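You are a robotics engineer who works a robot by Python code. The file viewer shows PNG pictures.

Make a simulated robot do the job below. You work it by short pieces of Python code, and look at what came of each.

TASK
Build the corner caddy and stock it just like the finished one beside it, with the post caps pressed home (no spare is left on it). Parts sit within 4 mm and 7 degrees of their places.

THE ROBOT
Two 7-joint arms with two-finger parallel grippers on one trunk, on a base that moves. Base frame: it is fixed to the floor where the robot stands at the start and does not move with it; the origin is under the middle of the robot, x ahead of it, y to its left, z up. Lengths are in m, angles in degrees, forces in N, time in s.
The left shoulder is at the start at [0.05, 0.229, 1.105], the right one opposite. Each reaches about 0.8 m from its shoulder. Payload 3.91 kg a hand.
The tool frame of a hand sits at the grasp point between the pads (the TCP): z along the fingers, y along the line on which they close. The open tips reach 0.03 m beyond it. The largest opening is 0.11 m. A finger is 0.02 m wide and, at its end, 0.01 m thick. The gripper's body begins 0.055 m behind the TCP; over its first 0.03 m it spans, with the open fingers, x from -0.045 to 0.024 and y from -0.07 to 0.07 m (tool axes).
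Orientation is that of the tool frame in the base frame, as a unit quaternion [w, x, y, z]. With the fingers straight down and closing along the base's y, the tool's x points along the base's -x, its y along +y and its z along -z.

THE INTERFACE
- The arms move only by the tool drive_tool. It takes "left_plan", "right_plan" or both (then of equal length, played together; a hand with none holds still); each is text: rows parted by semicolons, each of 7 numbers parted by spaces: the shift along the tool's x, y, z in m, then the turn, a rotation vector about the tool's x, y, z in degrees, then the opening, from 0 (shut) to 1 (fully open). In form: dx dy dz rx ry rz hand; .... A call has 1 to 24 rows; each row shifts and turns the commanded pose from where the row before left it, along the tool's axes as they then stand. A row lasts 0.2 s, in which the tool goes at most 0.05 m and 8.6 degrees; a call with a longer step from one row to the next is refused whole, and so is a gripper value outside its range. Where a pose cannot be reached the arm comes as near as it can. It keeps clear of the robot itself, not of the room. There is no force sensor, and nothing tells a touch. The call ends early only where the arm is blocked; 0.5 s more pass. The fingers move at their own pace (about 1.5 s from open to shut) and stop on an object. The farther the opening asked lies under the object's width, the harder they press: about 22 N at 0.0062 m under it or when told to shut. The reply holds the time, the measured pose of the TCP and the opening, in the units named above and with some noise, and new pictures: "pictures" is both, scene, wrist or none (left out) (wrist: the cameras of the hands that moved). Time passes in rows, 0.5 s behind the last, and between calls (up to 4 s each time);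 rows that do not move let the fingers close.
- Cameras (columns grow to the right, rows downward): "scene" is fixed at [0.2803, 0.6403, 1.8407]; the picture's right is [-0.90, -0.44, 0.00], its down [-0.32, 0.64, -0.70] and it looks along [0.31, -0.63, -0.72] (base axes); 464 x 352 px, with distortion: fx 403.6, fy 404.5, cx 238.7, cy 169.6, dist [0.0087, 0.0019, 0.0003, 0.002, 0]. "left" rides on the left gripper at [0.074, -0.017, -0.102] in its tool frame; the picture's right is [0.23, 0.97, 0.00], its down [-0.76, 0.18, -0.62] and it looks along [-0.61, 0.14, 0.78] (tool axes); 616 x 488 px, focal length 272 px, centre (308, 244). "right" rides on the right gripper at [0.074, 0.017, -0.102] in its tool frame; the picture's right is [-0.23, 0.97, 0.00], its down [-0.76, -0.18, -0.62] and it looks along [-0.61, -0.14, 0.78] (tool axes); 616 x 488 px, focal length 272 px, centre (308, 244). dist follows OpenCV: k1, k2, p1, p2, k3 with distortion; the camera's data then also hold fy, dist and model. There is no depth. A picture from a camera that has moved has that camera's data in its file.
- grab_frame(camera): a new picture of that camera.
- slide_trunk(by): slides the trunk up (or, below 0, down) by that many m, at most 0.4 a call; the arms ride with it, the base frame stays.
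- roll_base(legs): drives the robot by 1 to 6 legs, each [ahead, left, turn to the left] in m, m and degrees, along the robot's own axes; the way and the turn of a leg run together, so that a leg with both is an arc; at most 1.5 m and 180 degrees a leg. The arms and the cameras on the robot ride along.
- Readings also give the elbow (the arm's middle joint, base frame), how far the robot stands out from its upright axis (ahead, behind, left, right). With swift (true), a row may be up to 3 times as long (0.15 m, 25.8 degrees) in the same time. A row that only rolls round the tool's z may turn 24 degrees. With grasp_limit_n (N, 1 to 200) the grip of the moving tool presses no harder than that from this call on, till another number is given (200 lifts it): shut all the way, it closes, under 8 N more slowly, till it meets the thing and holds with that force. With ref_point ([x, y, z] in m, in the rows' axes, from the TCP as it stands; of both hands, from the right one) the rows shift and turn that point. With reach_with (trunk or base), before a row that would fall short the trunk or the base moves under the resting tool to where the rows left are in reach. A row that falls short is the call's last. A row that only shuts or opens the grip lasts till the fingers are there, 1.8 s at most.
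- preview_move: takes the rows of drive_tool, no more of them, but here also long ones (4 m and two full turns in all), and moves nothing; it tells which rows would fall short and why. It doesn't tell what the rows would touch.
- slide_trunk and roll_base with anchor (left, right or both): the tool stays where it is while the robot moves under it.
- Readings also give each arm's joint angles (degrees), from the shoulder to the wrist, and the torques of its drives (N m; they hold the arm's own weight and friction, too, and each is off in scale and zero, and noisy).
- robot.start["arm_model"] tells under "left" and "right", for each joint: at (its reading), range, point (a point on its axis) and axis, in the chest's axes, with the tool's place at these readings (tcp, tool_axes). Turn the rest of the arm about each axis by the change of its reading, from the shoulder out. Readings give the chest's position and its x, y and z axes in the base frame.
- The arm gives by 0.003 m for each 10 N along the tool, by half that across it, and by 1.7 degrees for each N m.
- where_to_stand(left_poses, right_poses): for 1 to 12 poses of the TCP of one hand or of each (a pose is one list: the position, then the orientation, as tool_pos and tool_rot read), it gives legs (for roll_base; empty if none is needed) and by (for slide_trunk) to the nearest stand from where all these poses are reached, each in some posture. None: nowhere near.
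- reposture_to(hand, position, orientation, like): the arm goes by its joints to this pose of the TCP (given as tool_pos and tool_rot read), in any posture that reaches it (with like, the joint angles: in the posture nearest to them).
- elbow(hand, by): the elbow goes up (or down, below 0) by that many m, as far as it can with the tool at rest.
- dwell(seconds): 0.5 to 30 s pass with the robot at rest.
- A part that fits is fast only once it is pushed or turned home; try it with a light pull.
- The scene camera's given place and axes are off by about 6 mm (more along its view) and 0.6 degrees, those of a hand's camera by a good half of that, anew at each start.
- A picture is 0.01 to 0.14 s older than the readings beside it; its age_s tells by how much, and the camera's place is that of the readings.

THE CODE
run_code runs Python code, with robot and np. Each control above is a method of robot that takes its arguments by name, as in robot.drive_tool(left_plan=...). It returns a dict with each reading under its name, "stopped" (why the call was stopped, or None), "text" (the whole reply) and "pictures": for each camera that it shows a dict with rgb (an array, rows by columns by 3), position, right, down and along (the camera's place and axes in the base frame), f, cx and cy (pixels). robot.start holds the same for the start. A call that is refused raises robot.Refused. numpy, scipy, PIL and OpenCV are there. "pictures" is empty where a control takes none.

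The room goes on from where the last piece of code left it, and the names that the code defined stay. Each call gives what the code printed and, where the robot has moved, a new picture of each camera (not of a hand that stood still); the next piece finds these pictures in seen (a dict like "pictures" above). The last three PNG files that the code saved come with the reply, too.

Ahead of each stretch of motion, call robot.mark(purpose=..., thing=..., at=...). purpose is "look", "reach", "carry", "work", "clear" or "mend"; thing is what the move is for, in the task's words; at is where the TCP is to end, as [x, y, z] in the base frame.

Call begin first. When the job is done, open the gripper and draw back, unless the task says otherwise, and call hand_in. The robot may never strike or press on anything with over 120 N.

Request:
begin()

```text
The code runs in /workdir/runs/start0.
time_s: 0.0
left_tool_pos: [0.4941, 0.01, 1.0509]
left_tool_rot: [0.001, 0.0, 1.0, 0.001]
left_gripper_width: 0.11
left_joint angles: [105.5, 10.7, -87.6, 73.2, -76.9, 99.3, -116.1]
left_joint torques: [9.42, 0.28, 7.7, 0.01, -0.05, -0.03, -0.07]
left_elbow: [0.3467, 0.2677, 1.1852]
right_tool_pos: [0.3637, -0.374, 0.9882]
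right_tool_rot: [0.0, 0.0, 1.0, 0.0]
right_gripper_width: 0.1095
right_joint angles: [-15.3, 111.5, 17.7, 116.9, 109.1, -81.9, 31.7]
right_joint torques: [6.87, 9.21, 6.27, -1.5, 0.09, 0.04, 0.05]
right_elbow: [0.1019, -0.5119, 1.2126]
trunk travel left (down, up): [-0.325, 0.178]
robot x, y, heading: [-0.0002, -0.0012, 0.2]
stands out: [0.54, 0.295, 0.328, 0.587]
chest position: [0.0, -0.0006, 1.1057]
chest axes: [[1.0, 0.0, 0.0], [0.0, 1.0, 0.0], [0.0, 0.0, 1.0]]
at 0 s; pictures: scene, right, left
```

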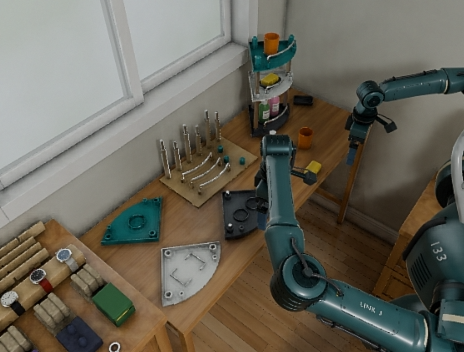

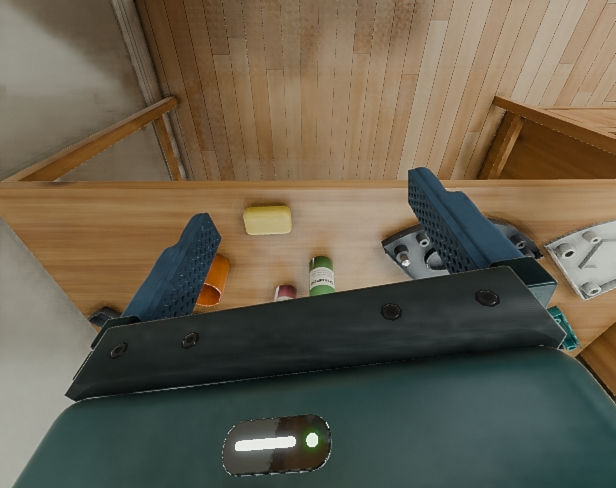

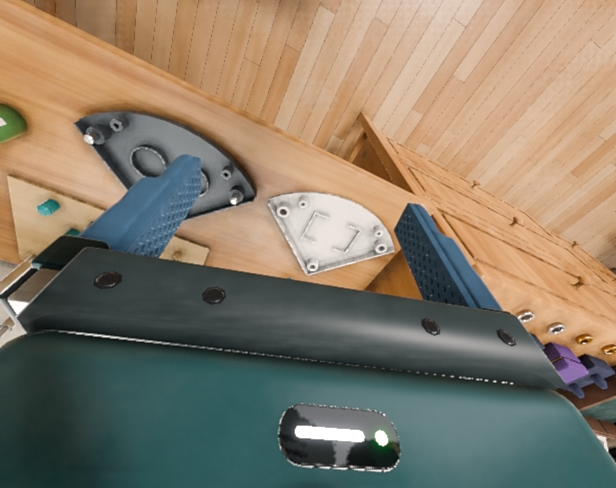

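```python
import numpy as np, cv2, json
from PIL import Image
s=robot.start
for k,v in s.items():
    if k not in('pictures','text'): print(k,v)
for c,p in s['pictures'].items():
    print(c,{k:v for k,v in p.items() if k!='rgb'})
def up(img,box,sc,name):
    x0,y0,x1,y1=box
    im=cv2.resize(img[y0:y1,x0:x1],None,fx=sc,fy=sc,interpolation=cv2.INTER_CUBIC)
    Image.fromarray(im).save(name)
im=s['pictures']['scene']['rgb']
up(im,(220,20,340,190),7,'a.png')
up(im,(90,95,280,315),5,'b.png')
```

```text
stopped None
time_s 0.0
left_tool_pos [0.4941, 0.01, 1.0509]
left_tool_rot [0.001, 0.0, 1.0, 0.001]
left_gripper_width 0.11
left_joint angles [105.5, 10.7, -87.6, 73.2, -76.9, 99.3, -116.1]
left_joint torques [9.42, 0.28, 7.7, 0.01, -0.05, -0.03, -0.07]
left_elbow [0.3467, 0.2677, 1.1852]
right_tool_pos [0.3637, -0.374, 0.9882]
right_tool_rot [0.0, 0.0, 1.0, 0.0]
right_gripper_width 0.1095
right_joint angles [-15.3, 111.5, 17.7, 116.9, 109.1, -81.9, 31.7]
right_joint torques [6.87, 9.21, 6.27, -1.5, 0.09, 0.04, 0.05]
right_elbow [0.1019, -0.5119, 1.2126]
trunk travel left (down, up) [-0.325, 0.178]
robot x, y, heading [-0.0002, -0.0012, 0.2]
stands out [0.54, 0.295, 0.328, 0.587]
chest position [0.0, -0.0006, 1.1057]
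chest axes [[1.0, 0.0, 0.0], [0.0, 1.0, 0.0], [0.0, 0.0, 1.0]]
arm_model {'left': {'at': [105.45, 10.72, -87.58, 73.18, -76.86, 99.33, -116.13], 'range': [[-66.0, 170.0], [-23.0, 147.0], [-147.0, 147.0], [2.0, 144.0], [-164.0, 164.0], [-115.0, 115.0], [-172.0, 172.0]], 'point': [[0.05, 0.1646, 0.0], [0.05, 0.229, 0.0], [0.1381, 0.2463, 0.0243], [0.3469, 0.267, 0.0829], [0.4058, 0.1912, 0.103], [0.4945, 0.0105, 0.1361], [0.4945, 0.0105, 0.0811]], 'axis': [[0.0, -1.0, 0.0], [-0.2664, 0.0, 0.9639], [-0.947, -0.186, -0.2618], [0.2737, -0.0415, -0.9609], [-0.4347, 0.8859, -0.1621], [0.8977, 0.4406, 0.0001], [-0.0001, 0.0, 1.0]], 'slides': [False, False, False, False, False, False, False], 'tcp': [0.4945, 0.0105, -0.0539], 'tool_axes': [[-1.0, -0.0002, -0.0001], [-0.0002, 1.0, 0.0], [0.0001, 0.0, -1.0]]}, 'right': {'at': [-15.33, 111.46, 17.7, 116.89, 109.1, -81.9, 31.69], 'range': [[-66.0, 170.0], [-23.0, 147.0], [-147.0, 147.0], [2.0, 144.0], [-164.0, 164.0], [-115.0, 115.0], [-172.0, 172.0]], 'point': [[0.05, -0.1646, 0.0], [0.05, -0.229, 0.0], [0.059, -0.3156, 0.0328], [0.0998, -0.5153, 0.1098], [0.1914, -0.4809, 0.1028], [0.3633, -0.3748, 0.0741], [0.3633, -0.3749, 0.0191]], 'axis': [[0.0, -1.0, 0.0], [-0.9644, 0.0, 0.2643], [0.0967, -0.9307, 0.3528], [-0.0589, 0.3485, 0.9354], [0.8424, 0.5201, -0.1408], [0.5254, -0.8509, 0.0003], [0.0002, -0.0002, -1.0]], 'slides': [False, False, False, False, False, False, False], 'tcp': [0.3633, -0.3749, -0.1159], 'tool_axes': [[-1.0, 0.0, -0.0002], [0.0, 1.0, -0.0002], [0.0002, -0.0002, -1.0]]}}
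scene {'position': array([0.2803, 0.6403, 1.8407]), 'right': array([-0.8957, -0.4446,  0.    ]), 'down': array([-0.3181,  0.6408, -0.6987]), 'along': array([ 0.3107, -0.6258, -0.7154]), 'f': 403.6, 'cx': 238.7, 'cy': 169.6, 'fy': 404.5, 'dist': array([0.0087, 0.0019, 0.0003, 0.002 , 0.    ]), 'model': 'radial', 'age_s': 0.029}
right {'position': array([ 0.2892, -0.3596,  1.0909]), 'right': array([2.269e-01, 9.739e-01, 4.000e-04]), 'down': array([ 0.7617, -0.1778,  0.6231]), 'along': array([ 0.6069, -0.1411, -0.7822]), 'f': 272.3, 'cx': 308.0, 'cy': 244.0, 'age_s': 0.046}
left {'position': array([ 0.4201, -0.0074,  1.1528]), 'right': array([-2.272e-01,  9.739e-01, -4.000e-04]), 'down': array([0.7613, 0.1778, 0.6236]), 'along': array([ 0.6074,  0.1413, -0.7818]), 'f': 272.3, 'cx': 308.0, 'cy': 244.0, 'age_s': 0.039}
at 0 s; pictures: a.png, b.png
```

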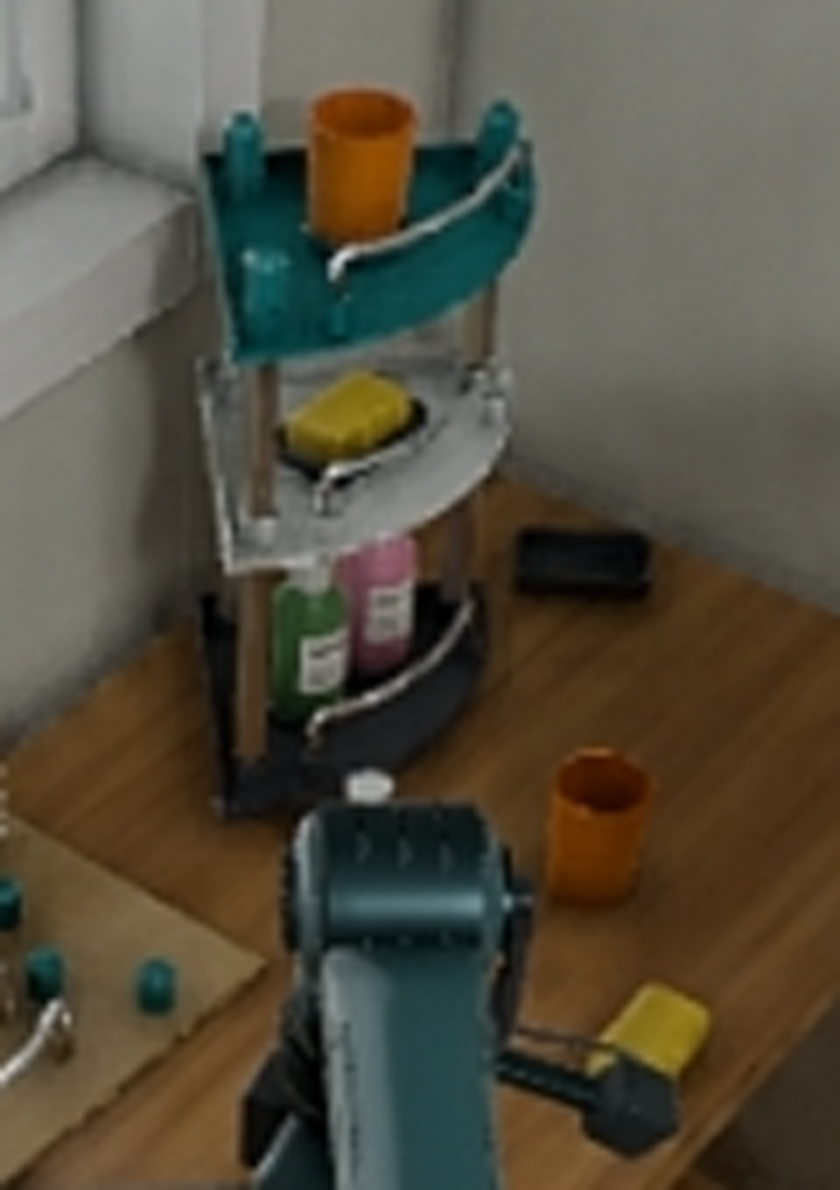

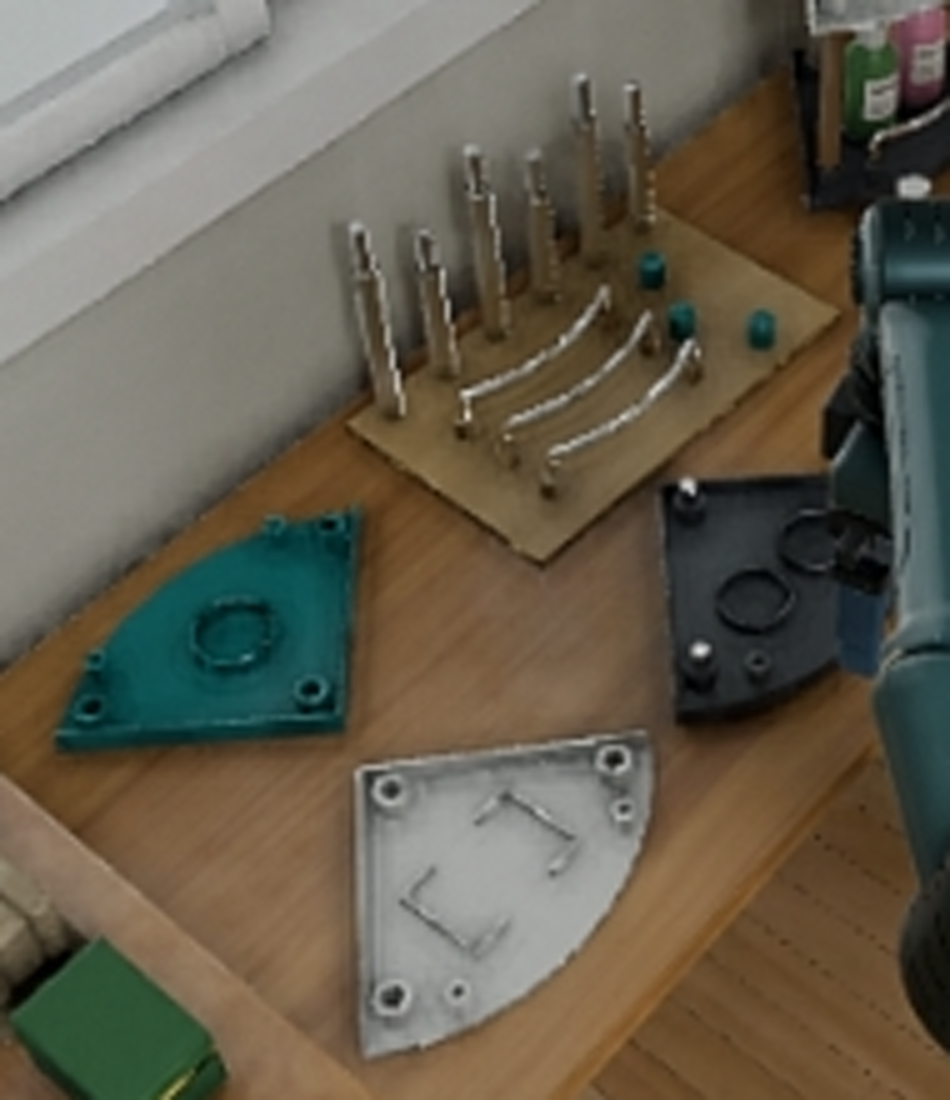

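```python
def grab(cam,n=1):
    ims=[]
    for i in range(n):
        r=robot.grab_frame(camera=cam)
        p=r['pictures'][cam]; ims.append(p['rgb'].astype(np.float32))
    p=dict(p); p['rgb']=np.clip(np.mean(ims,0)+.5,0,255).astype(np.uint8); p['n']=n
    return p
S0=grab('scene',8); L0=grab('left',4); R0=grab('right',4)
def up(img,box,sc,name,gamma=1.0,grid=0):
    x0,y0,x1,y1=box
    im=cv2.resize(img[y0:y1,x0:x1],None,fx=sc,fy=sc,interpolation=cv2.INTER_CUBIC)
    if gamma!=1: im=(255*(im/255.)**gamma).astype(np.uint8)
    im=np.ascontiguousarray(im)
    if grid:
        for x in range((x0//grid+1)*grid,x1,grid):
            X=int((x-x0+.5)*sc); cv2.line(im,(X,0),(X,8),(255,255,0),1); cv2.putText(im,str(x),(X-12,20),0,0.4,(255,255,0),1)
        for y in range((y0//grid+1)*grid,y1,grid):
            Y=int((y-y0+.5)*sc); cv2.line(im,(0,Y),(8,Y),(255,255,0),1); cv2.putText(im,str(y),(10,Y+4),0,0.4,(255,255,0),1)
    Image.fromarray(im).save(name)
up(S0['rgb'],(230,25,330,145),9,'a.png',0.7,10)
up(L0['rgb'],(0,90,410,290),3,'b.png',1,20)
up(R0['rgb'],(80,190,616,360),2.6,'c.png',1,20)
```

```text
at 0 s; pictures: a.png, b.png, c.png
```

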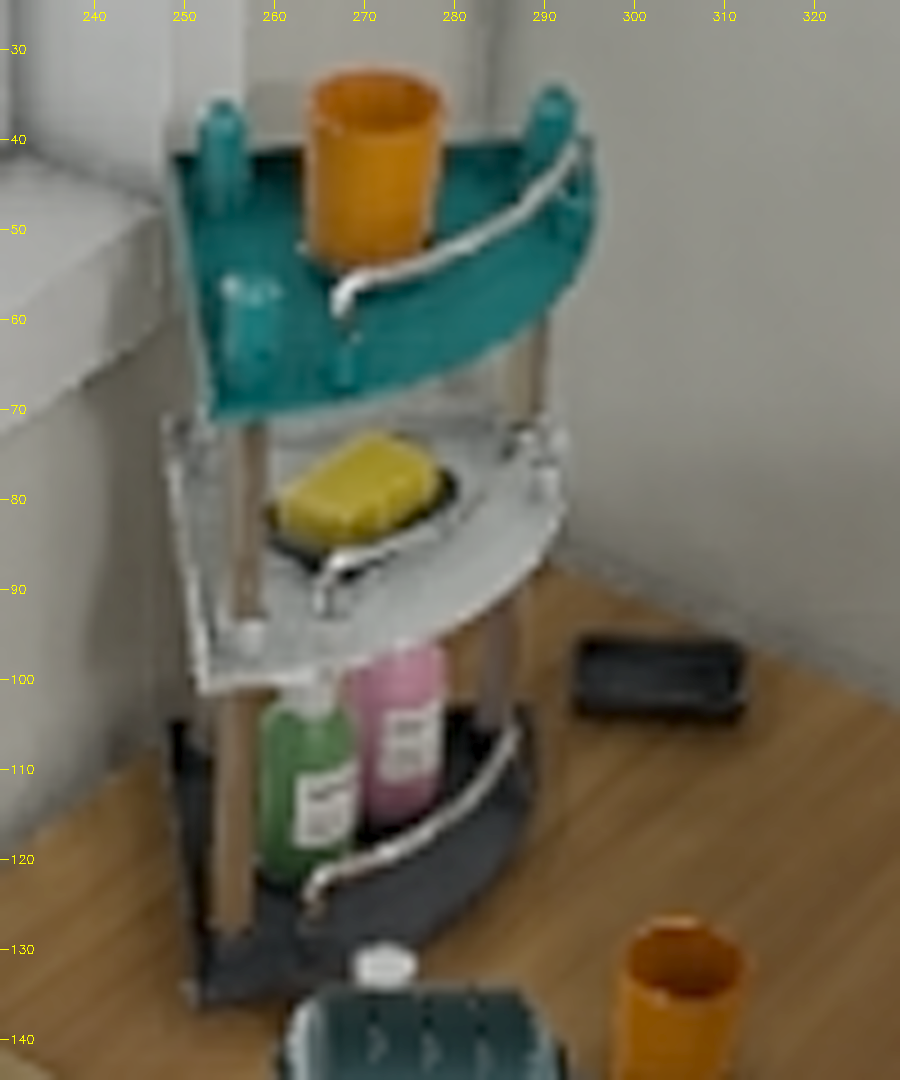

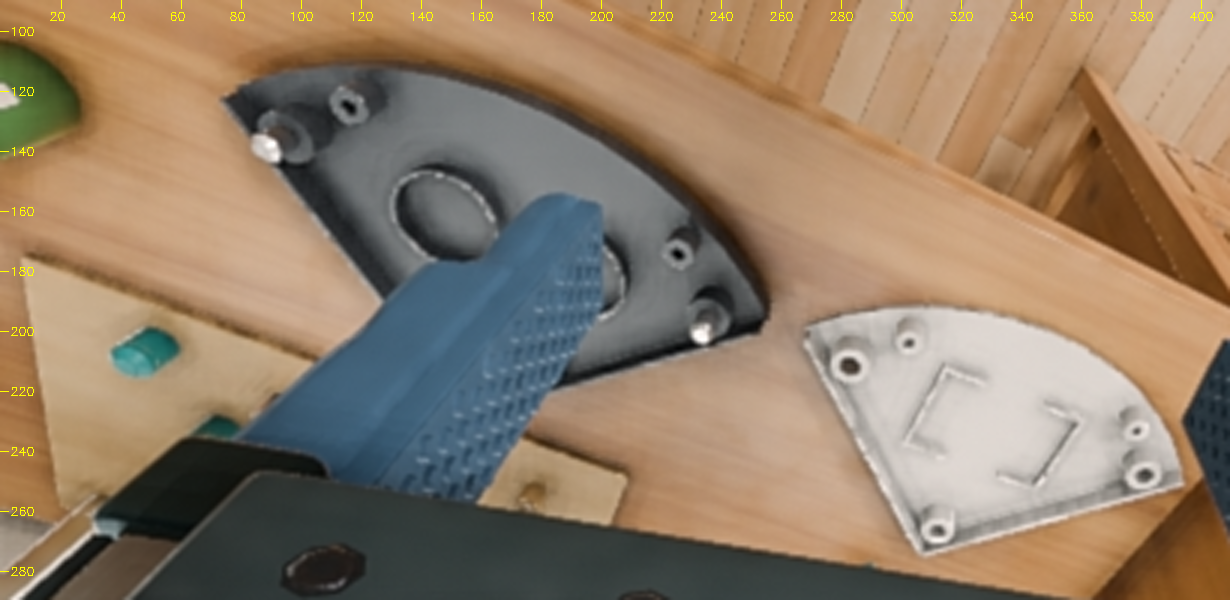

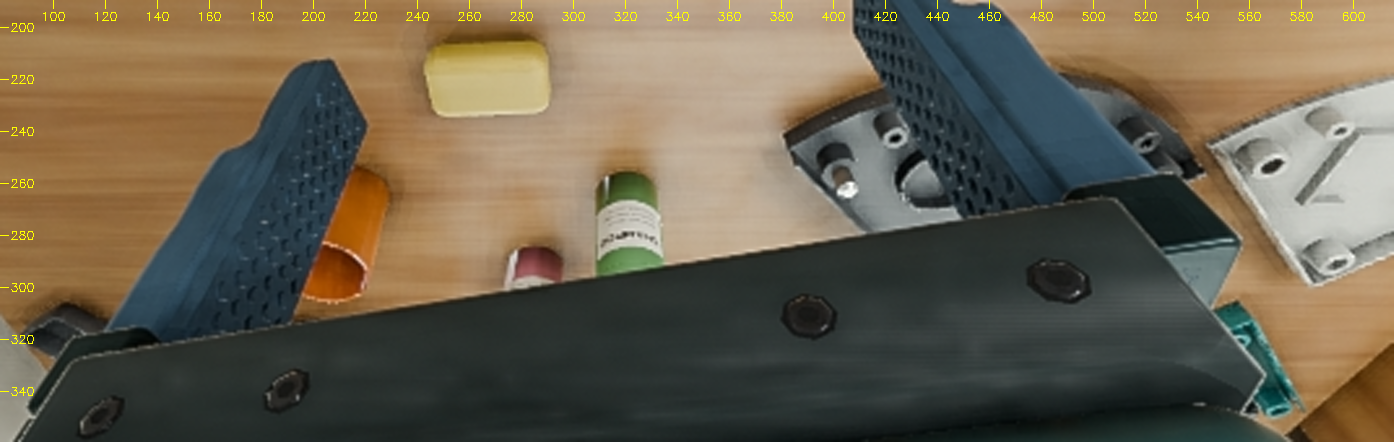

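```python
from scipy.spatial.transform import Rotation as Rot
from scipy.optimize import least_squares
np.set_printoptions(precision=4,suppress=True,linewidth=160)
def camR(p): return np.array([p['right'],p['down'],p['along']],float)
def proj(p,X):
    X=np.atleast_2d(X).astype(float); c=(X-p['position'])@camR(p).T
    x=c[:,0]/c[:,2]; y=c[:,1]/c[:,2]
    if 'dist' in p:
        k1,k2,p1,p2,k3=p['dist']; r2=x*x+y*y; f=1+k1*r2+k2*r2*r2+k3*r2**3
        x,y=x*f+2*p1*x*y+p2*(r2+2*x*x), y*f+p1*(r2+2*y*y)+2*p2*x*y
    return np.c_[p['f']*x+p['cx'],p.get('fy',p['f'])*y+p['cy']]
def ray(p,uv):
    x=(uv[0]-p['cx'])/p['f']; y=(uv[1]-p['cy'])/p.get('fy',p['f'])
    if 'dist' in p:
        K=np.eye(3); x,y=cv2.undistortPoints(np.array([[[x,y]]],float),K,np.array(p['dist'],float))[0,0]
    d=np.array([x,y,1.])@camR(p); return d/np.linalg.norm(d)
def onz(p,uv,z):
    d=ray(p,uv); return p['position']+d*(z-p['position'][2])/d[2]
def tri(*obs):
    A=np.zeros((3,3));b=np.zeros(3)
    for p,uv in obs:
        d=ray(p,uv);M=np.eye(3)-np.outer(d,d);A+=M;b+=M@p['position']
    X=np.linalg.solve(A,b)
    return X,[round(float(np.linalg.norm(proj(p,X)[0]-uv)),1) for p,uv in obs]
def sb(X,Y): return (90+X/5,95+Y/5)
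def lb(X,Y): return (X/3,90+Y/3)
def rb(X,Y): return (80+X/2.6,190+Y/2.6)
print('wA',tri((S0,sb(612,760)),(L0,lb(849,366)),(R0,rb(1270,163))))
print('wC',tri((S0,sb(390,791)),(L0,lb(937,528)),(R0,rb(1337,262))))
print('wB',tri((S0,sb(392,997)),(L0,lb(1144,474))))
print('wrA',tri((S0,sb(623,808)),(L0,lb(909,342)),(R0,rb(1340,128))))
print('wrB',tri((S0,sb(457,991)),(L0,lb(1136,430))))
print('pinB',tri((S0,sb(700,651)),(L0,lb(702,333))))
print('pinA',tri((R0,rb(846,188)),(L0,lb(265,147))))
print('brA',tri((R0,rb(895,136)),(L0,lb(348,106))))
print('brB',tri((S0,sb(757,661)),(L0,lb(677,253)),(R0,rb(1148,140))))
print('board corner',tri((S0,sb(838,316)),(L0,lb(22,258))))
print('board corner',tri((S0,sb(543,562)),(L0,lb(628,474))))
print('cap',tri((S0,sb(762,320)),(L0,lb(130,357))))
```

```text
wA (array([0.6888, 0.0122, 0.7263]), [1.8, 2.3, 2.6])
wC (array([0.8071, 0.0959, 0.7266]), [2.2, 1.7, 2.8])
wB (array([0.7258, 0.2181, 0.7241]), [1.0, 1.5])
wrA (array([0.6635, 0.0432, 0.7289]), [1.5, 1.9, 2.7])
wrB (array([0.6925, 0.1983, 0.7248]), [0.9, 1.3])
pinB (array([ 0.6704, -0.0756,  0.7451]), [1.1, 2.2])
pinA (array([ 0.6072, -0.2749,  0.7708]), [0.8, 1.0])
brA (array([ 0.5849, -0.2422,  0.7569]), [0.7, 0.8])
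brB (array([ 0.63  , -0.0881,  0.746 ]), [1.6, 3.7, 2.5])
board corner (array([ 0.7306, -0.4508,  0.7137]), [2.6, 9.2])
board corner (array([ 0.8243, -0.1259,  0.7014]), [1.4, 2.4])
cap (array([ 0.7814, -0.41  ,  0.7214]), [2.2, 6.5])
at 0 s; pictures: none, as the robot has not moved
```

```python
def topview(p,z,xr,yr,res,name=None,gamma=1.0,step=0.05):
    xs=np.arange(xr[1],xr[0],-res); ys=np.arange(yr[1],yr[0],-res)
    X,Y=np.meshgrid(xs,ys,indexing='ij')
    P=np.c_[X.ravel(),Y.ravel(),np.full(X.size,z)]
    uv=proj(p,P)-0.5
    bad=((P-p['position'])@p['along'])<=0; uv[bad]=-10
    im=cv2.remap(p['rgb'],uv[:,0].reshape(X.shape).astype(np.float32),uv[:,1].reshape(X.shape).astype(np.float32),cv2.INTER_CUBIC)
    if gamma!=1: im=(255*(im/255.)**gamma).astype(np.uint8)
    if step:
        for x in np.arange(np.ceil(xr[0]/step)*step,xr[1],step):
            r=int(round((xr[1]-x)/res)); cv2.line(im,(0,r),(12,r),(255,255,0),1); cv2.putText(im,'%.2f'%x,(14,r+4),0,0.4,(255,255,0),1)
            for y in np.arange(np.ceil(yr[0]/step)*step,yr[1],step):
                c=int(round((yr[1]-y)/res)); cv2.circle(im,(c,r),1,(255,0,0),-1)
        for y in np.arange(np.ceil(yr[0]/step)*step,yr[1],step):
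            c=int(round((yr[1]-y)/res)); cv2.line(im,(c,0),(c,12),(255,255,0),1); cv2.putText(im,'%.2f'%y,(c-16,24),0,0.4,(255,255,0),1)
    if name: Image.fromarray(im).save(name)
    return im
topview(S0,0.70,(0.2,1.2),(-1.1,0.5),0.0012,'a.png',0.7,0.1)
topview(R0,0.70,(0.2,1.2),(-1.1,0.5),0.0012,'b.png',1,0.1)
up(S0['rgb'],(150,100,260,215),9,'c.png',0.7,10)
```

```text
at 0 s; pictures: a.png, b.png, c.png
```

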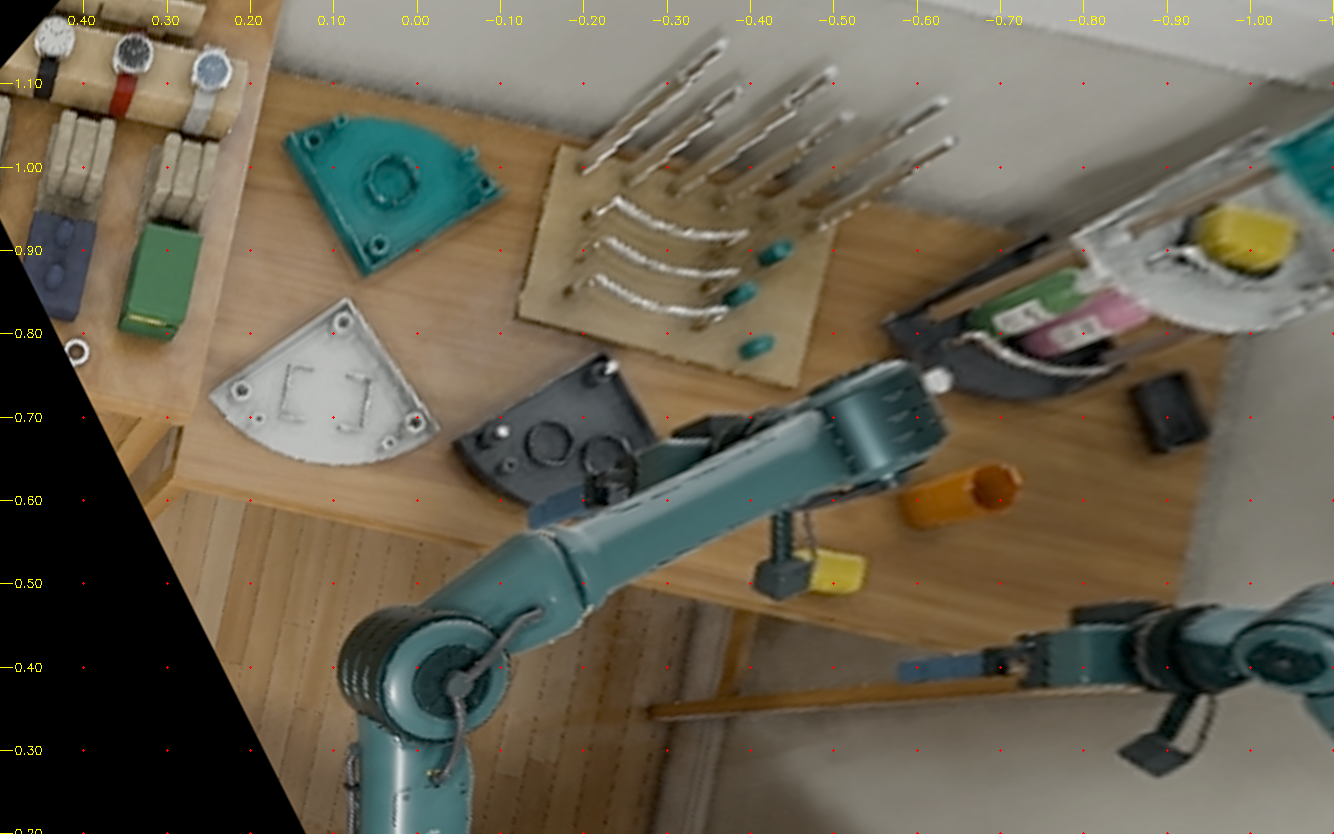

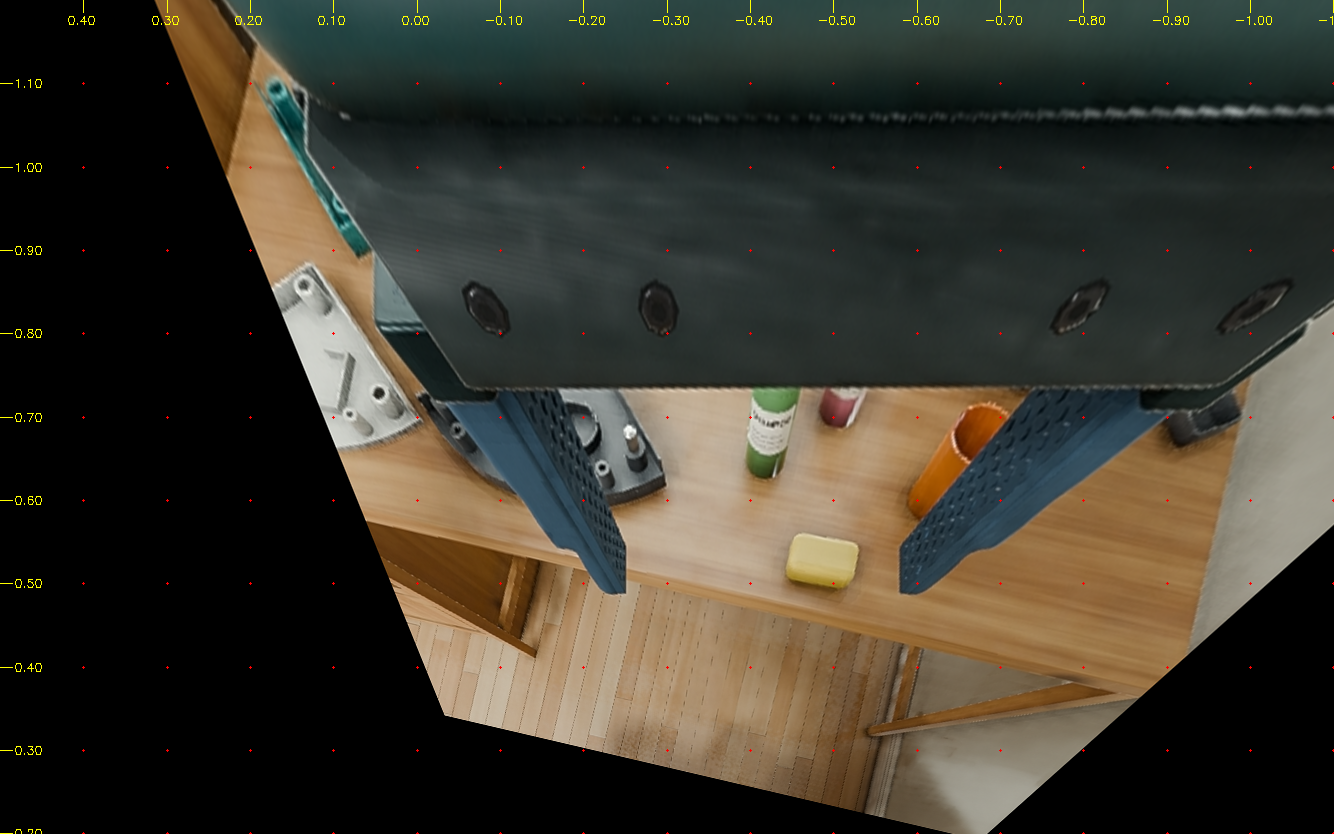

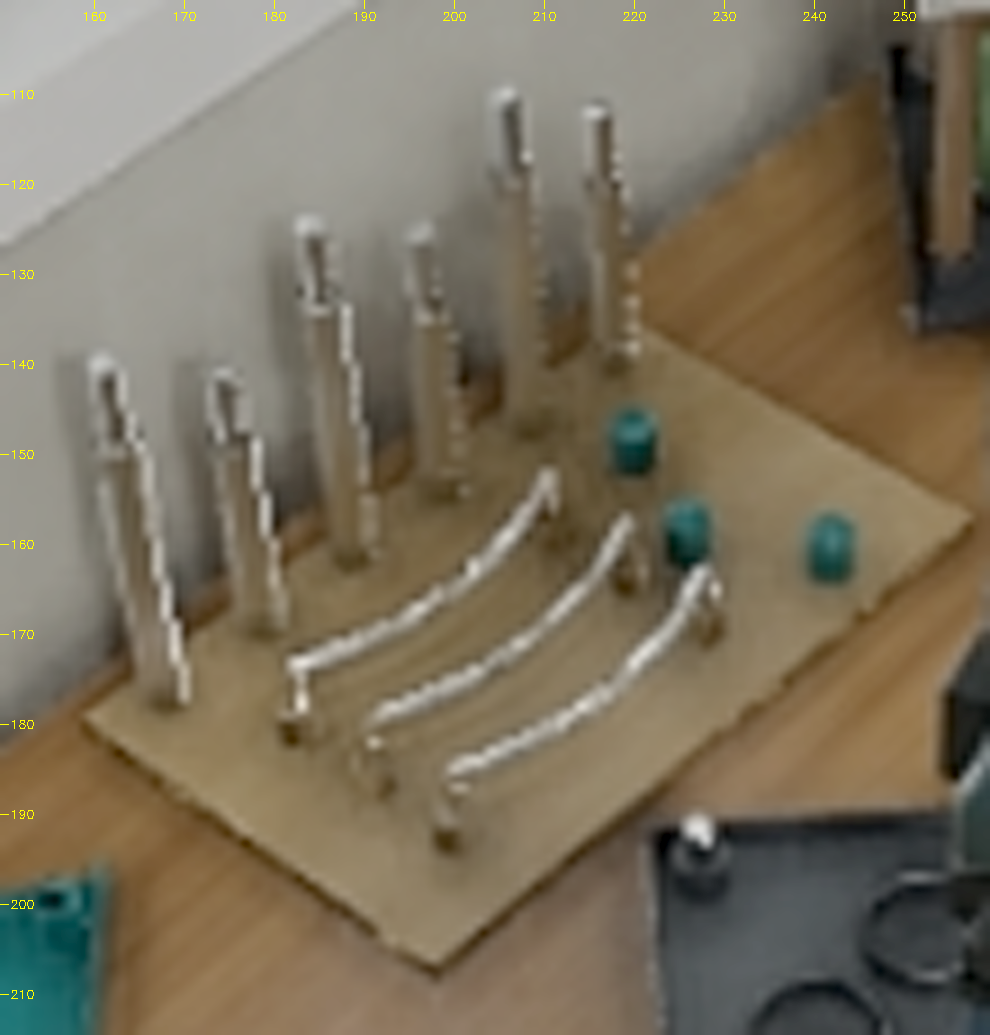

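```python
im=S0['rgb'].copy()
sc=3
big=cv2.resize(im,None,fx=sc,fy=sc,interpolation=cv2.INTER_CUBIC); big=(255*(big/255.)**0.6).astype(np.uint8)
Image.fromarray(big).save('a.png')
def drawpts(big,p,P,sc,col=(255,0,0),off=(0,0),r=2):
    for u,v in proj(p,P): cv2.circle(big,(int((u-off[0])*sc),int((v-off[1])*sc)),r,col,-1)
b2=big.copy()
for z,col in((0.7,(255,0,0)),(0.9,(255,255,0)),(1.1,(0,255,0)),(0.25,(0,0,255))):
    for rr in (0.1,0.2,0.3):
        t=np.linspace(0,2*np.pi,80); drawpts(b2,S0,np.c_[rr*np.cos(t),rr*np.sin(t),np.full(80,z)],sc,col,r=1)
Image.fromarray(b2).save('b.png')
```

```text
at 0 s; pictures: a.png, b.png
```

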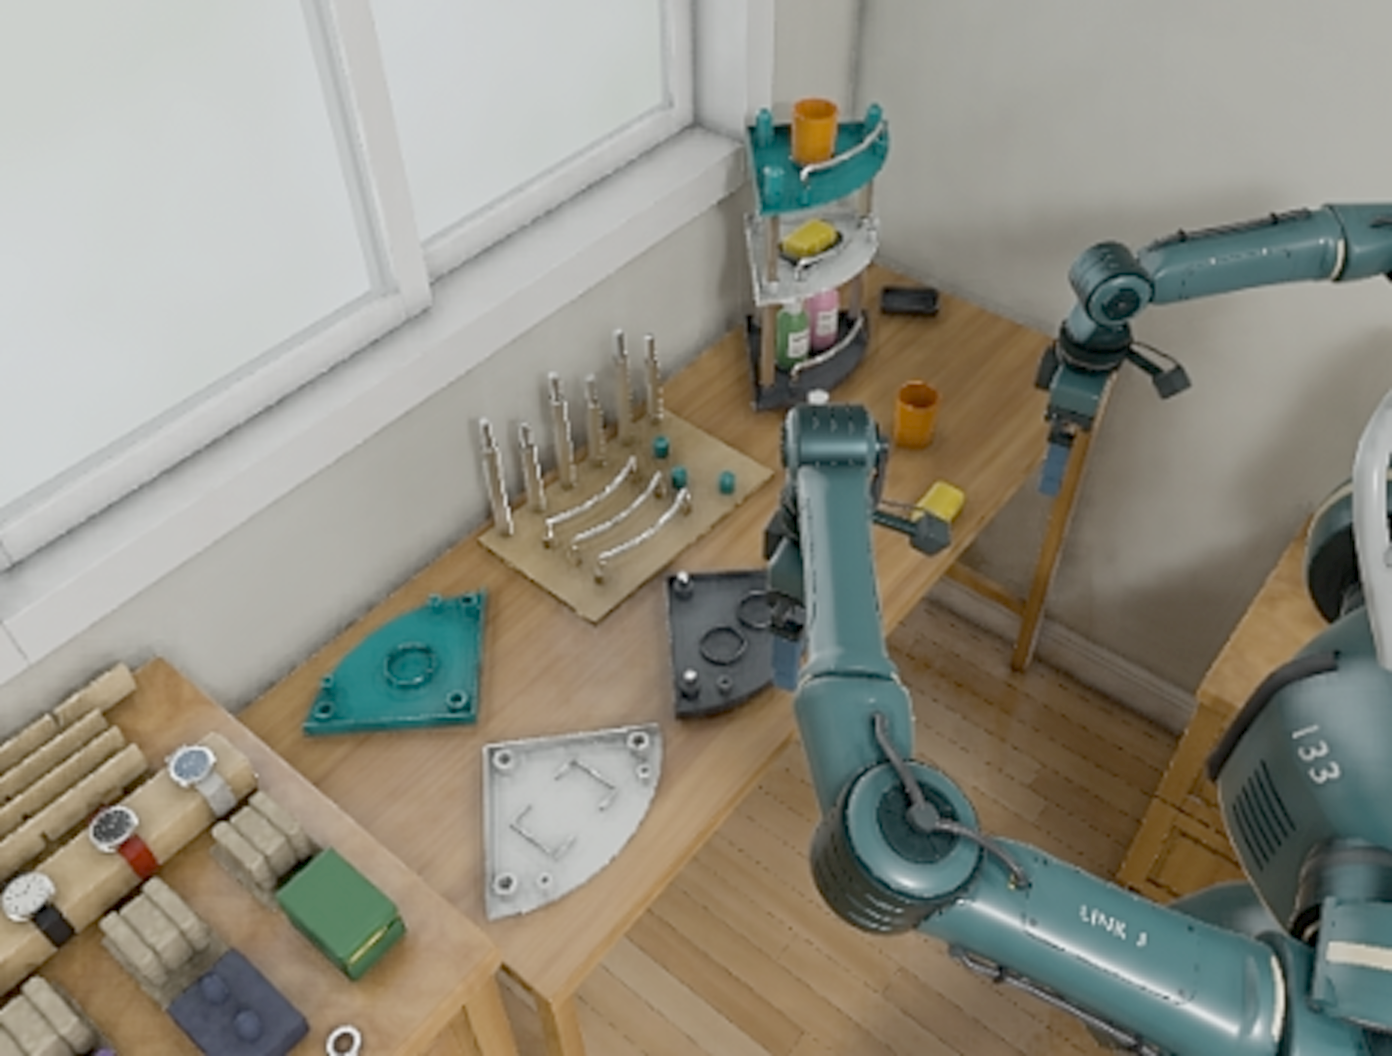

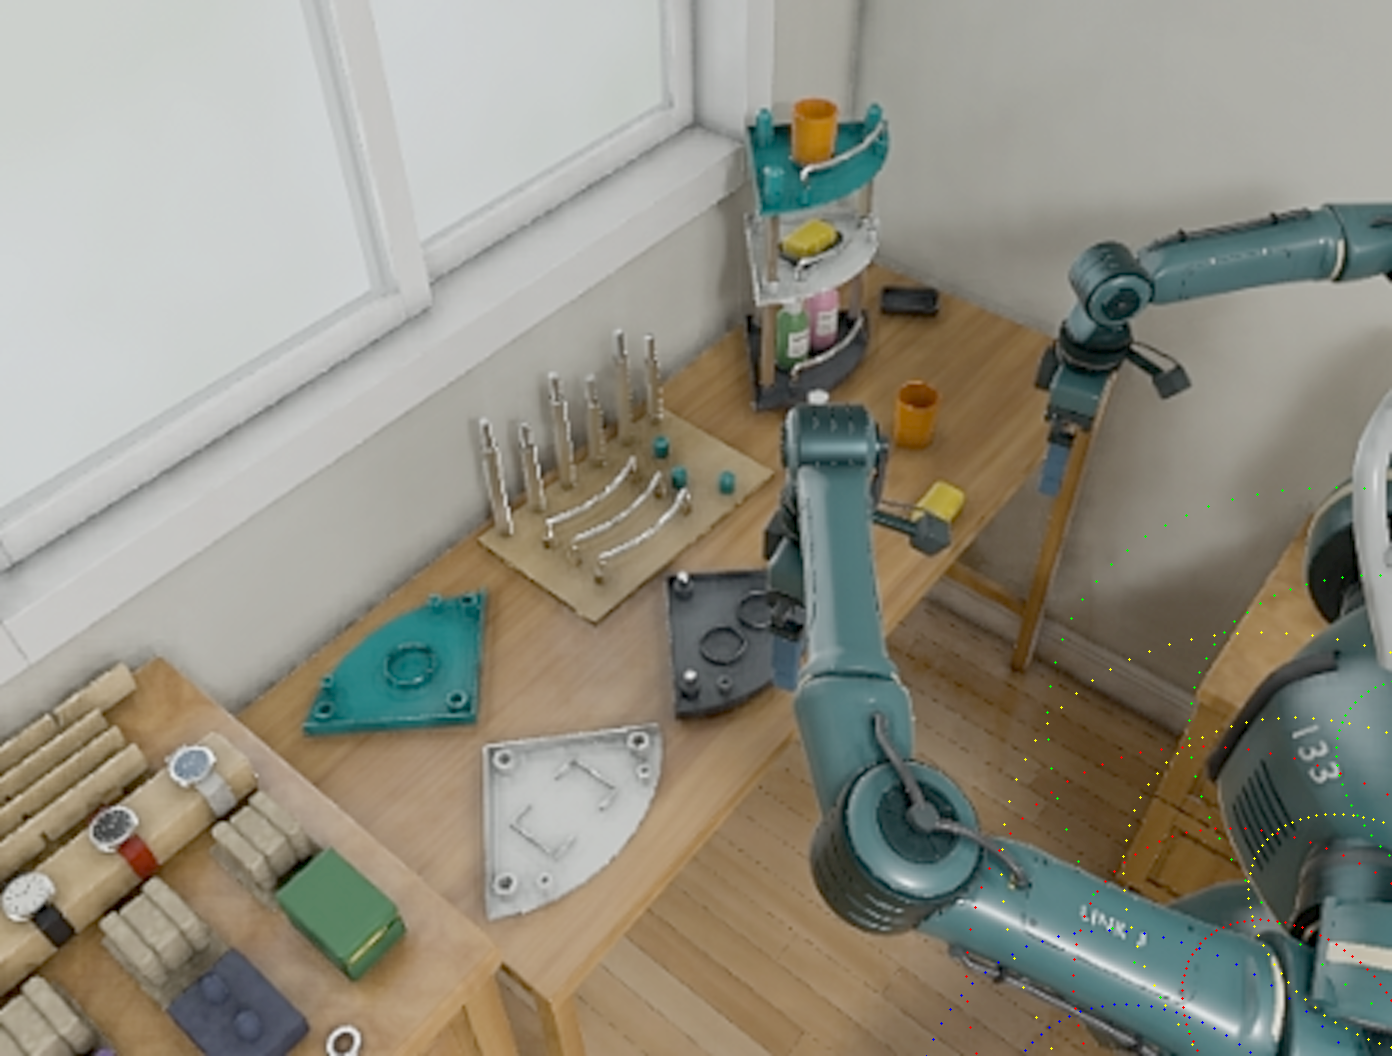

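```python
rs=[robot.grab_frame(camera='right') for i in range(12)]
print(rs[0].keys())
print(rs[0]['text'])
P=np.array([r['pictures']['right']['position'] for r in rs]); print(P.mean(0),P.std(0)*1000)
A=np.array([r['pictures']['right']['along'] for r in rs]); print(A.mean(0),np.degrees(A.std(0)))
for k in ('right_tool_pos','right_tool_rot','left_tool_pos','robot x, y, heading','right_joint angles','right_joint torques','right_gripper_width'):
    if k in rs[0]:
        Q=np.array([r[k] for r in rs]); print(k,Q.mean(0),Q.std(0))
th=np.radians(-12.5); ev=np.array([np.cos(th),np.sin(th),0]); eu=np.array([-np.sin(th),np.cos(th),0]); ez=np.array([0,0,1.])
def onv(p,uv,v):
    d=ray(p,uv); return p['position']+d*(v-p['position']@ev)/(d@ev)
def vu(X): return np.array([X@ev,X@eu,X[2]])
for uv in [(245,710),(745,330),(500,965),(1040,440),(870,265)]:
    print('table',vu(onz(S0,np.array(uv)/3,0.712)))
for uv in [(25,675),(745,185),(0,625),(745,145),(695,125),(10,570)]:
    print('sill',[vu(onv(S0,np.array(uv)/3,v)) for v in (1.02,1.05)])
def sc9(X,Y): return (150+X/9,100+Y/9)
def height(p,uvb,uvt,z0):
    B=onz(p,uvb,z0); zs=np.arange(z0,z0+0.6,0.0005); e=np.linalg.norm(proj(p,np.c_[np.full(len(zs),B[0]),np.full(len(zs),B[1]),zs])-uvt,axis=1)
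    return B,zs[e.argmin()],e.min()
for b,m,t in [((166,698),(118,446),(103,366)),((264,625),(236,440),(223,378)),((354,555),(324,306),(310,226)),((441,488),(428,310),(419,236)),((528,422),(514,178),(505,98)),((616,362),(604,180),(596,112))]:
    B,zt,e=height(S0,sc9(*b),sc9(*t),0.716); _,zm,e2=height(S0,sc9(*b),sc9(*m),0.716)
    print('post',B,vu(B),zm,zt,e)
def sa9(X,Y): return (230+X/9,25+Y/9)
for t in [(205,688),(215,415)]:
    print('model',height(S0,sa9(195,1000),sa9(*t),0.712))
for uv in [(195,1000),(530,790)]: print(vu(onz(S0,sa9(*uv),0.712)))
```

```text
dict_keys(['stopped', 'text', 'taken', 'pictures'])
taken
[ 0.2892 -0.3596  1.0909] [0. 0. 0.]
[ 0.6069 -0.1411 -0.7822] [0. 0. 0.]
table [1.0413 0.4048 0.712 ]
table [ 1.0315 -0.4949  0.712 ]
table [0.6073 0.4289 0.712 ]
table [ 0.5634 -0.5548  0.712 ]
table [ 0.9794 -0.7569  0.712 ]
sill [array([1.02  , 0.5683, 0.9673]), array([1.05  , 0.5643, 0.9377])]
sill [array([ 1.02  , -0.4727,  0.9739]), array([ 1.05  , -0.5119,  0.9446])]
sill [array([1.02  , 0.5627, 1.0323]), array([1.05  , 0.5585, 1.0049])]
sill [array([ 1.02  , -0.4709,  1.0337]), array([ 1.05  , -0.5101,  1.0064])]
sill [array([ 1.02  , -0.3691,  1.1046]), array([ 1.05  , -0.4048,  1.0796])]
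sill [array([1.02  , 0.5338, 1.0774]), array([1.05  , 0.5287, 1.0516])]
post [ 0.9906 -0.1861  0.716 ] [1.0074 0.0327 0.716 ] 0.861499999999984 0.9039999999999793 0.28030576165995547
post [ 0.9765 -0.2414  0.716 ] [ 1.0056 -0.0243  0.716 ] 0.824499999999988 0.8589999999999842 0.4069160619603413
post [ 0.964  -0.2957  0.716 ] [ 1.0052 -0.08    0.716 ] 0.8599999999999841 0.9024999999999794 0.38893790419203034
post [ 0.9513 -0.3498  0.716 ] [ 1.0045 -0.1356  0.716 ] 0.8204999999999885 0.861499999999984 0.2850828377304689
post [ 0.9377 -0.4054  0.716 ] [ 1.0033 -0.1929  0.716 ] 0.8574999999999844 0.9004999999999797 0.04929297418037315
post [ 0.9213 -0.4597  0.716 ] [ 0.9989 -0.2494  0.716 ] 0.8234999999999881 0.861499999999984 0.8779039487453272
model (array([ 0.8095, -0.5494,  0.712 ]), np.float64(0.8914999999999802), np.float64(0.07202010081283804))
model (array([ 0.8095, -0.5494,  0.712 ]), np.float64(1.0279999999999652), np.float64(0.24257467487255704))
[ 0.9092 -0.3612  0.712 ]
[ 0.8759 -0.5938  0.712 ]
at 0 s; pictures: none, as the robot has not moved
```

```python
for z in (0.5,0.6,0.7,0.8):
    print(z,[onz(S0,np.array(uv)/3,z) for uv in [(1197,700),(1305,540),(1280,745)]])
print('floor',[onz(S0,np.array(uv)/3,0) for uv in [(1110,900),(1020,668),(1190,740),(1050,660)]])
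AM=robot.start['arm_model']
def fk(side,q,full=False):
    m=AM[side]; R=np.eye(3); t=np.zeros(3); pts=[];axs=[]
    for i in range(7):
        a=np.array(m['axis'][i]);a=a/np.linalg.norm(a); p=np.array(m['point'][i])
        pts.append(R@p+t); axs.append(R@a)
        Ri=Rot.from_rotvec(a*np.radians(q[i]-m['at'][i])).as_matrix()
        t=R@(p-Ri@p)+t; R=R@Ri
    P=R@np.array(m['tcp'])+t; Rt=R@np.array(m['tool_axes']).T
    return (P,Rt,np.array(pts),np.array(axs)) if full else (P,Rt)
def ik(side,P,Rt,q0,w=1e-4):
    rg=np.array(AM[side]['range'])
    def f(q):
        p,r=fk(side,q); return np.r_[(p-P)*10,Rot.from_matrix(r@Rt.T).as_rotvec(),w*(q-q0)]
    o=least_squares(f,np.clip(q0,rg[:,0]+2.1,rg[:,1]-2.1),bounds=(rg[:,0]+2,rg[:,1]-2),max_nfev=60)
    p,r=fk(side,o.x); return o.x,np.linalg.norm(p-P),np.degrees(Rot.from_matrix(r@Rt.T).magnitude())
for sd in('left','right'):
    P,Rt,pts,axs=fk(sd,AM[sd]['at'],True); print(np.linalg.norm(pts[3]-pts[1]),np.linalg.norm(pts[5]-pts[3]),np.linalg.norm(P-pts[5]))
    q=np.array(AM[sd]['at']); 
    for e in (2,10,20,30,144):
        q[3]=e; P,Rt,pts,axs=fk(sd,q,True); print(e,np.linalg.norm(pts[5]-pts[1]))
def Rtool(yaw,tilt=0,roll=0):
    # yaw: heading in base frame; tilt: fingers lean forward along the heading; roll about tool z. roll 0: camera behind the fingers
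    R0=np.diag([-1.,1,-1])
    return Rot.from_euler('z',yaw,degrees=True).as_matrix()@Rot.from_euler('y',-tilt,degrees=True).as_matrix()@R0@Rot.from_euler('z',roll,degrees=True).as_matrix()
def quat(R): x=Rot.from_matrix(R).as_quat(); return [float(x[3]),float(x[0]),float(x[1]),float(x[2])]
def Rq(q): return Rot.from_quat([q[1],q[2],q[3],q[0]]).as_matrix()
def W(v,u,z): return v*ev+u*eu+z*ez
print(Rtool(0,30)[:,2])
def pose(P,R): return [float(x) for x in P]+quat(R)
rp=[pose(W(1.0,u,0.85),Rtool(-12.5,35)) for u in (-0.25,-0.14,0.03)]+[pose(W(0.88,-0.737,0.73),Rtool(-40,0)),pose(W(0.95,-0.22,0.735),Rtool(-12.5,0)),pose(W(0.62,-0.36,0.73),Rtool(-12.5,0))]
lp=[pose(W(0.95,0.24,0.73),Rtool(-12.5,0)),pose(W(0.69,0.265,0.73),Rtool(-12.5,0))]
print(robot.where_to_stand(left_poses=lp,right_poses=rp)['text'])
```

```text
0.5 [array([ 0.1284, -0.4988,  0.5   ]), array([ 0.041 , -0.8674,  0.5   ]), array([ 0.0189, -0.4748,  0.5   ])]
0.6 [array([ 0.1397, -0.4139,  0.6   ]), array([ 0.0589, -0.755 ,  0.6   ]), array([ 0.0384, -0.3916,  0.6   ])]
0.7 [array([ 0.151 , -0.3289,  0.7   ]), array([ 0.0767, -0.6425,  0.7   ]), array([ 0.0579, -0.3085,  0.7   ])]
0.8 [array([ 0.1624, -0.2439,  0.8   ]), array([ 0.0946, -0.53  ,  0.8   ]), array([ 0.0774, -0.2253,  0.8   ])]
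floor [array([ 0.1206, -0.4642,  0.    ]), array([ 0.3825, -0.8499,  0.    ]), array([ 0.066 , -0.8301,  0.    ]), array([ 0.3372, -0.8933,  0.    ])]
0.31058979377951235 0.3006796468003779 0.19
2 0.6105612708107251
10 0.6111259950577415
20 0.6076471723900112
30 0.59954503513243
144 0.22678235920040957
0.31065055931061836 0.3007440606229822 0.19000002631578766
2 0.6106916274341386
10 0.6112487439503113
20 0.6077595742512752
30 0.5996462334129872
144 0.22672589025016393
[ 0.5    0.    -0.866]
legs: None
by: None
at 0 s; pictures: scene
```

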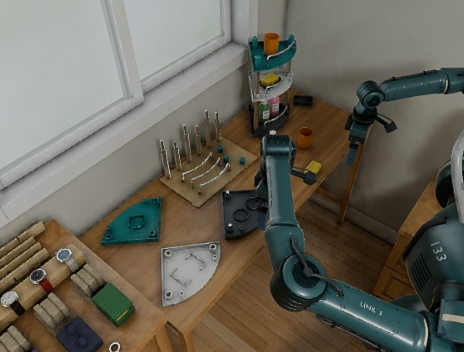

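```python
LOG=[]; last=robot.start
def leg_to(x,y,hd):
    x0,y0,h0=last['robot x, y, heading']; a=np.radians(h0)
    dx=np.cos(a)*(x-x0)+np.sin(a)*(y-y0); dy=-np.sin(a)*(x-x0)+np.cos(a)*(y-y0); t=np.radians(hd-h0)
    if abs(t)<1e-6: return [float(dx),float(dy),0.]
    V=np.array([[np.sin(t),-(1-np.cos(t))],[1-np.cos(t),np.sin(t)]])/t
    l=np.linalg.solve(V,[dx,dy]); return [float(l[0]),float(l[1]),float(np.degrees(t))]
def rec(r):
    global last
    last=r; LOG.append({k:v for k,v in r.items() if k!='pictures'}); return r
V={'S0':S0,'L0':L0,'R0':R0}
for k in V: V[k]['read']={a:b for a,b in robot.start.items() if a not in('pictures','arm_model')}
def snap(name,cam,n=3):
    p=grab(cam,n); p['read']={k:v for k,v in last.items() if k not in('pictures','arm_model')}; p['cam']=cam; V[name]=p; return p
V['S0']['cam']='scene';V['L0']['cam']='left';V['R0']['cam']='right'
B=W(0.19,0.0,0)
lg=leg_to(B[0],B[1],-12.5); print(lg)
robot.mark(purpose='reach',thing='green bottle',at=[0.645,-0.42,0.85])
r=rec(robot.roll_base(legs=[lg])); print(r['text'])
snap('S1','scene',6);snap('L1','left');snap('R1','right')
for k in('L1','R1'): print({a:b for a,b in V[k].items() if a not in('rgb','read')})
```

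```text
[0.18929187793499008, -0.019840387395566695, -12.7]
time_s: 1.9
left_tool_pos: [0.6718, -0.137, 1.0502]
left_tool_rot: [0.0, 0.11, 0.994, 0.0]
left_gripper_width: 0.11
left_joint angles: [105.5, 10.7, -87.6, 73.2, -76.9, 99.3, -116.1]
left_joint torques: [9.52, 0.38, 7.64, -0.19, -0.02, -0.05, -0.11]
left_elbow: [0.5832, 0.1412, 1.1877]
right_tool_pos: [0.4596, -0.4851, 0.9896]
right_tool_rot: [-0.001, 0.109, 0.994, 0.0]
right_gripper_width: 0.1095
right_joint angles: [-15.3, 111.5, 17.7, 116.9, 109.1, -81.9, 31.7]
right_joint torques: [6.84, 9.15, 6.35, -1.51, 0.13, 0.05, 0.03]
right_elbow: [0.1715, -0.5628, 1.2163]
trunk travel left (down, up): [-0.325, 0.178]
robot x, y, heading: [0.1838, -0.0405, -12.7]
stands out: [0.54, 0.295, 0.328, 0.587]
chest position: [0.1861, -0.0399, 1.1051]
chest axes: [[0.9761, -0.2174, -0.0003], [0.2174, 0.9761, 0.0001], [0.0002, -0.0002, 1.0]]
{'position': array([ 0.5947, -0.1397,  1.1527]), 'right': array([-0.0103,  0.9999,  0.    ]), 'down': array([0.7816, 0.008 , 0.6237]), 'along': array([ 0.6237,  0.0064, -0.7817]), 'f': 272.3, 'cx': 308.0, 'cy': 244.0, 'age_s': 0.028, 'n': 3, 'cam': 'left'}
{'position': array([ 0.3912, -0.4539,  1.0902]), 'right': array([ 0.4325,  0.9017, -0.0009]), 'down': array([ 0.7051, -0.3376,  0.6236]), 'along': array([ 0.5619, -0.2704, -0.7817]), 'f': 272.3, 'cx': 308.0, 'cy': 244.0, 'age_s': 0.034, 'n': 3, 'cam': 'right'}
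at 2 s; pictures: scene, right, left
```

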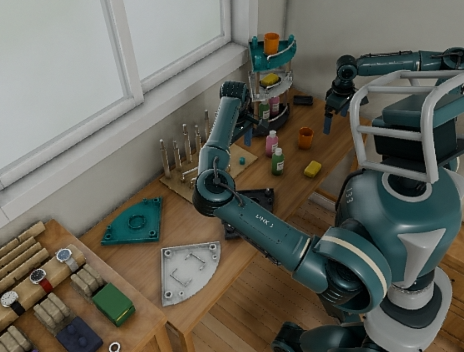

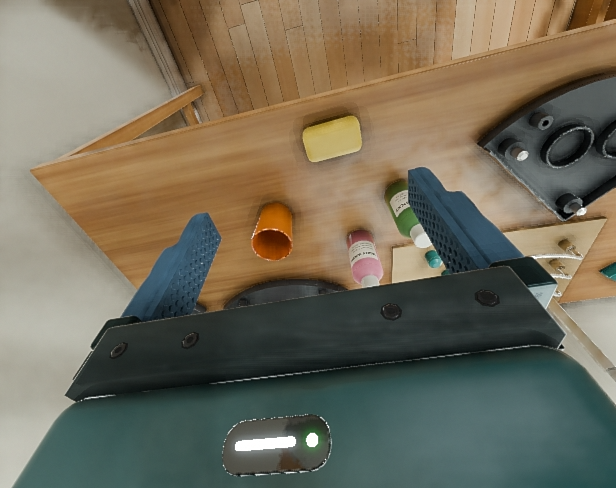

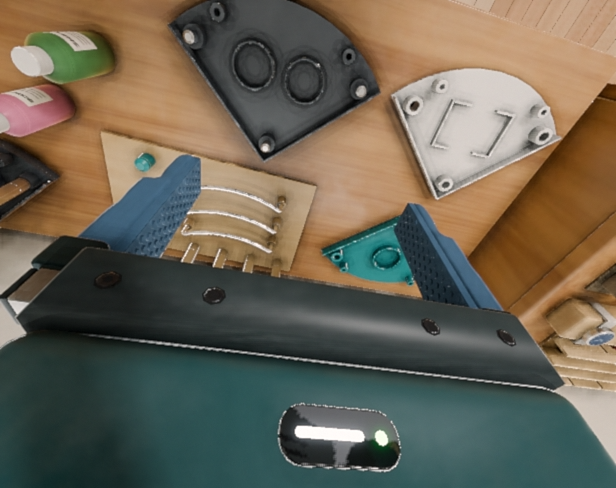

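```python
S1=V['S1'];L1=V['L1'];R1=V['R1']
sc=4; off=(230,100)
b2=cv2.resize(S1['rgb'][100:,230:],None,fx=sc,fy=sc,interpolation=cv2.INTER_CUBIC); b2=(255*(b2/255.)**0.6).astype(np.uint8)
c0=np.array([0.185,-0.04,0])
for z,col,rrs in((0.7,(255,0,0),(0.1,0.15)),(1.0,(255,255,0),(0.15,)),(0.2,(0,128,255),(0.3,))):
    for rr in rrs:
        t=np.linspace(0,2*np.pi,80); drawpts(b2,S1,c0+np.c_[rr*np.cos(t),rr*np.sin(t),np.full(80,z)],sc,col,off,r=1)
Image.fromarray(b2).save('a.png')
up(L1['rgb'],(155,0,395,170),5,'b.png',0.7,10)
up(L1['rgb'],(380,55,570,210),6,'c.png',1.5,10)
```

```text
at 2 s; pictures: a.png, b.png, c.png
```

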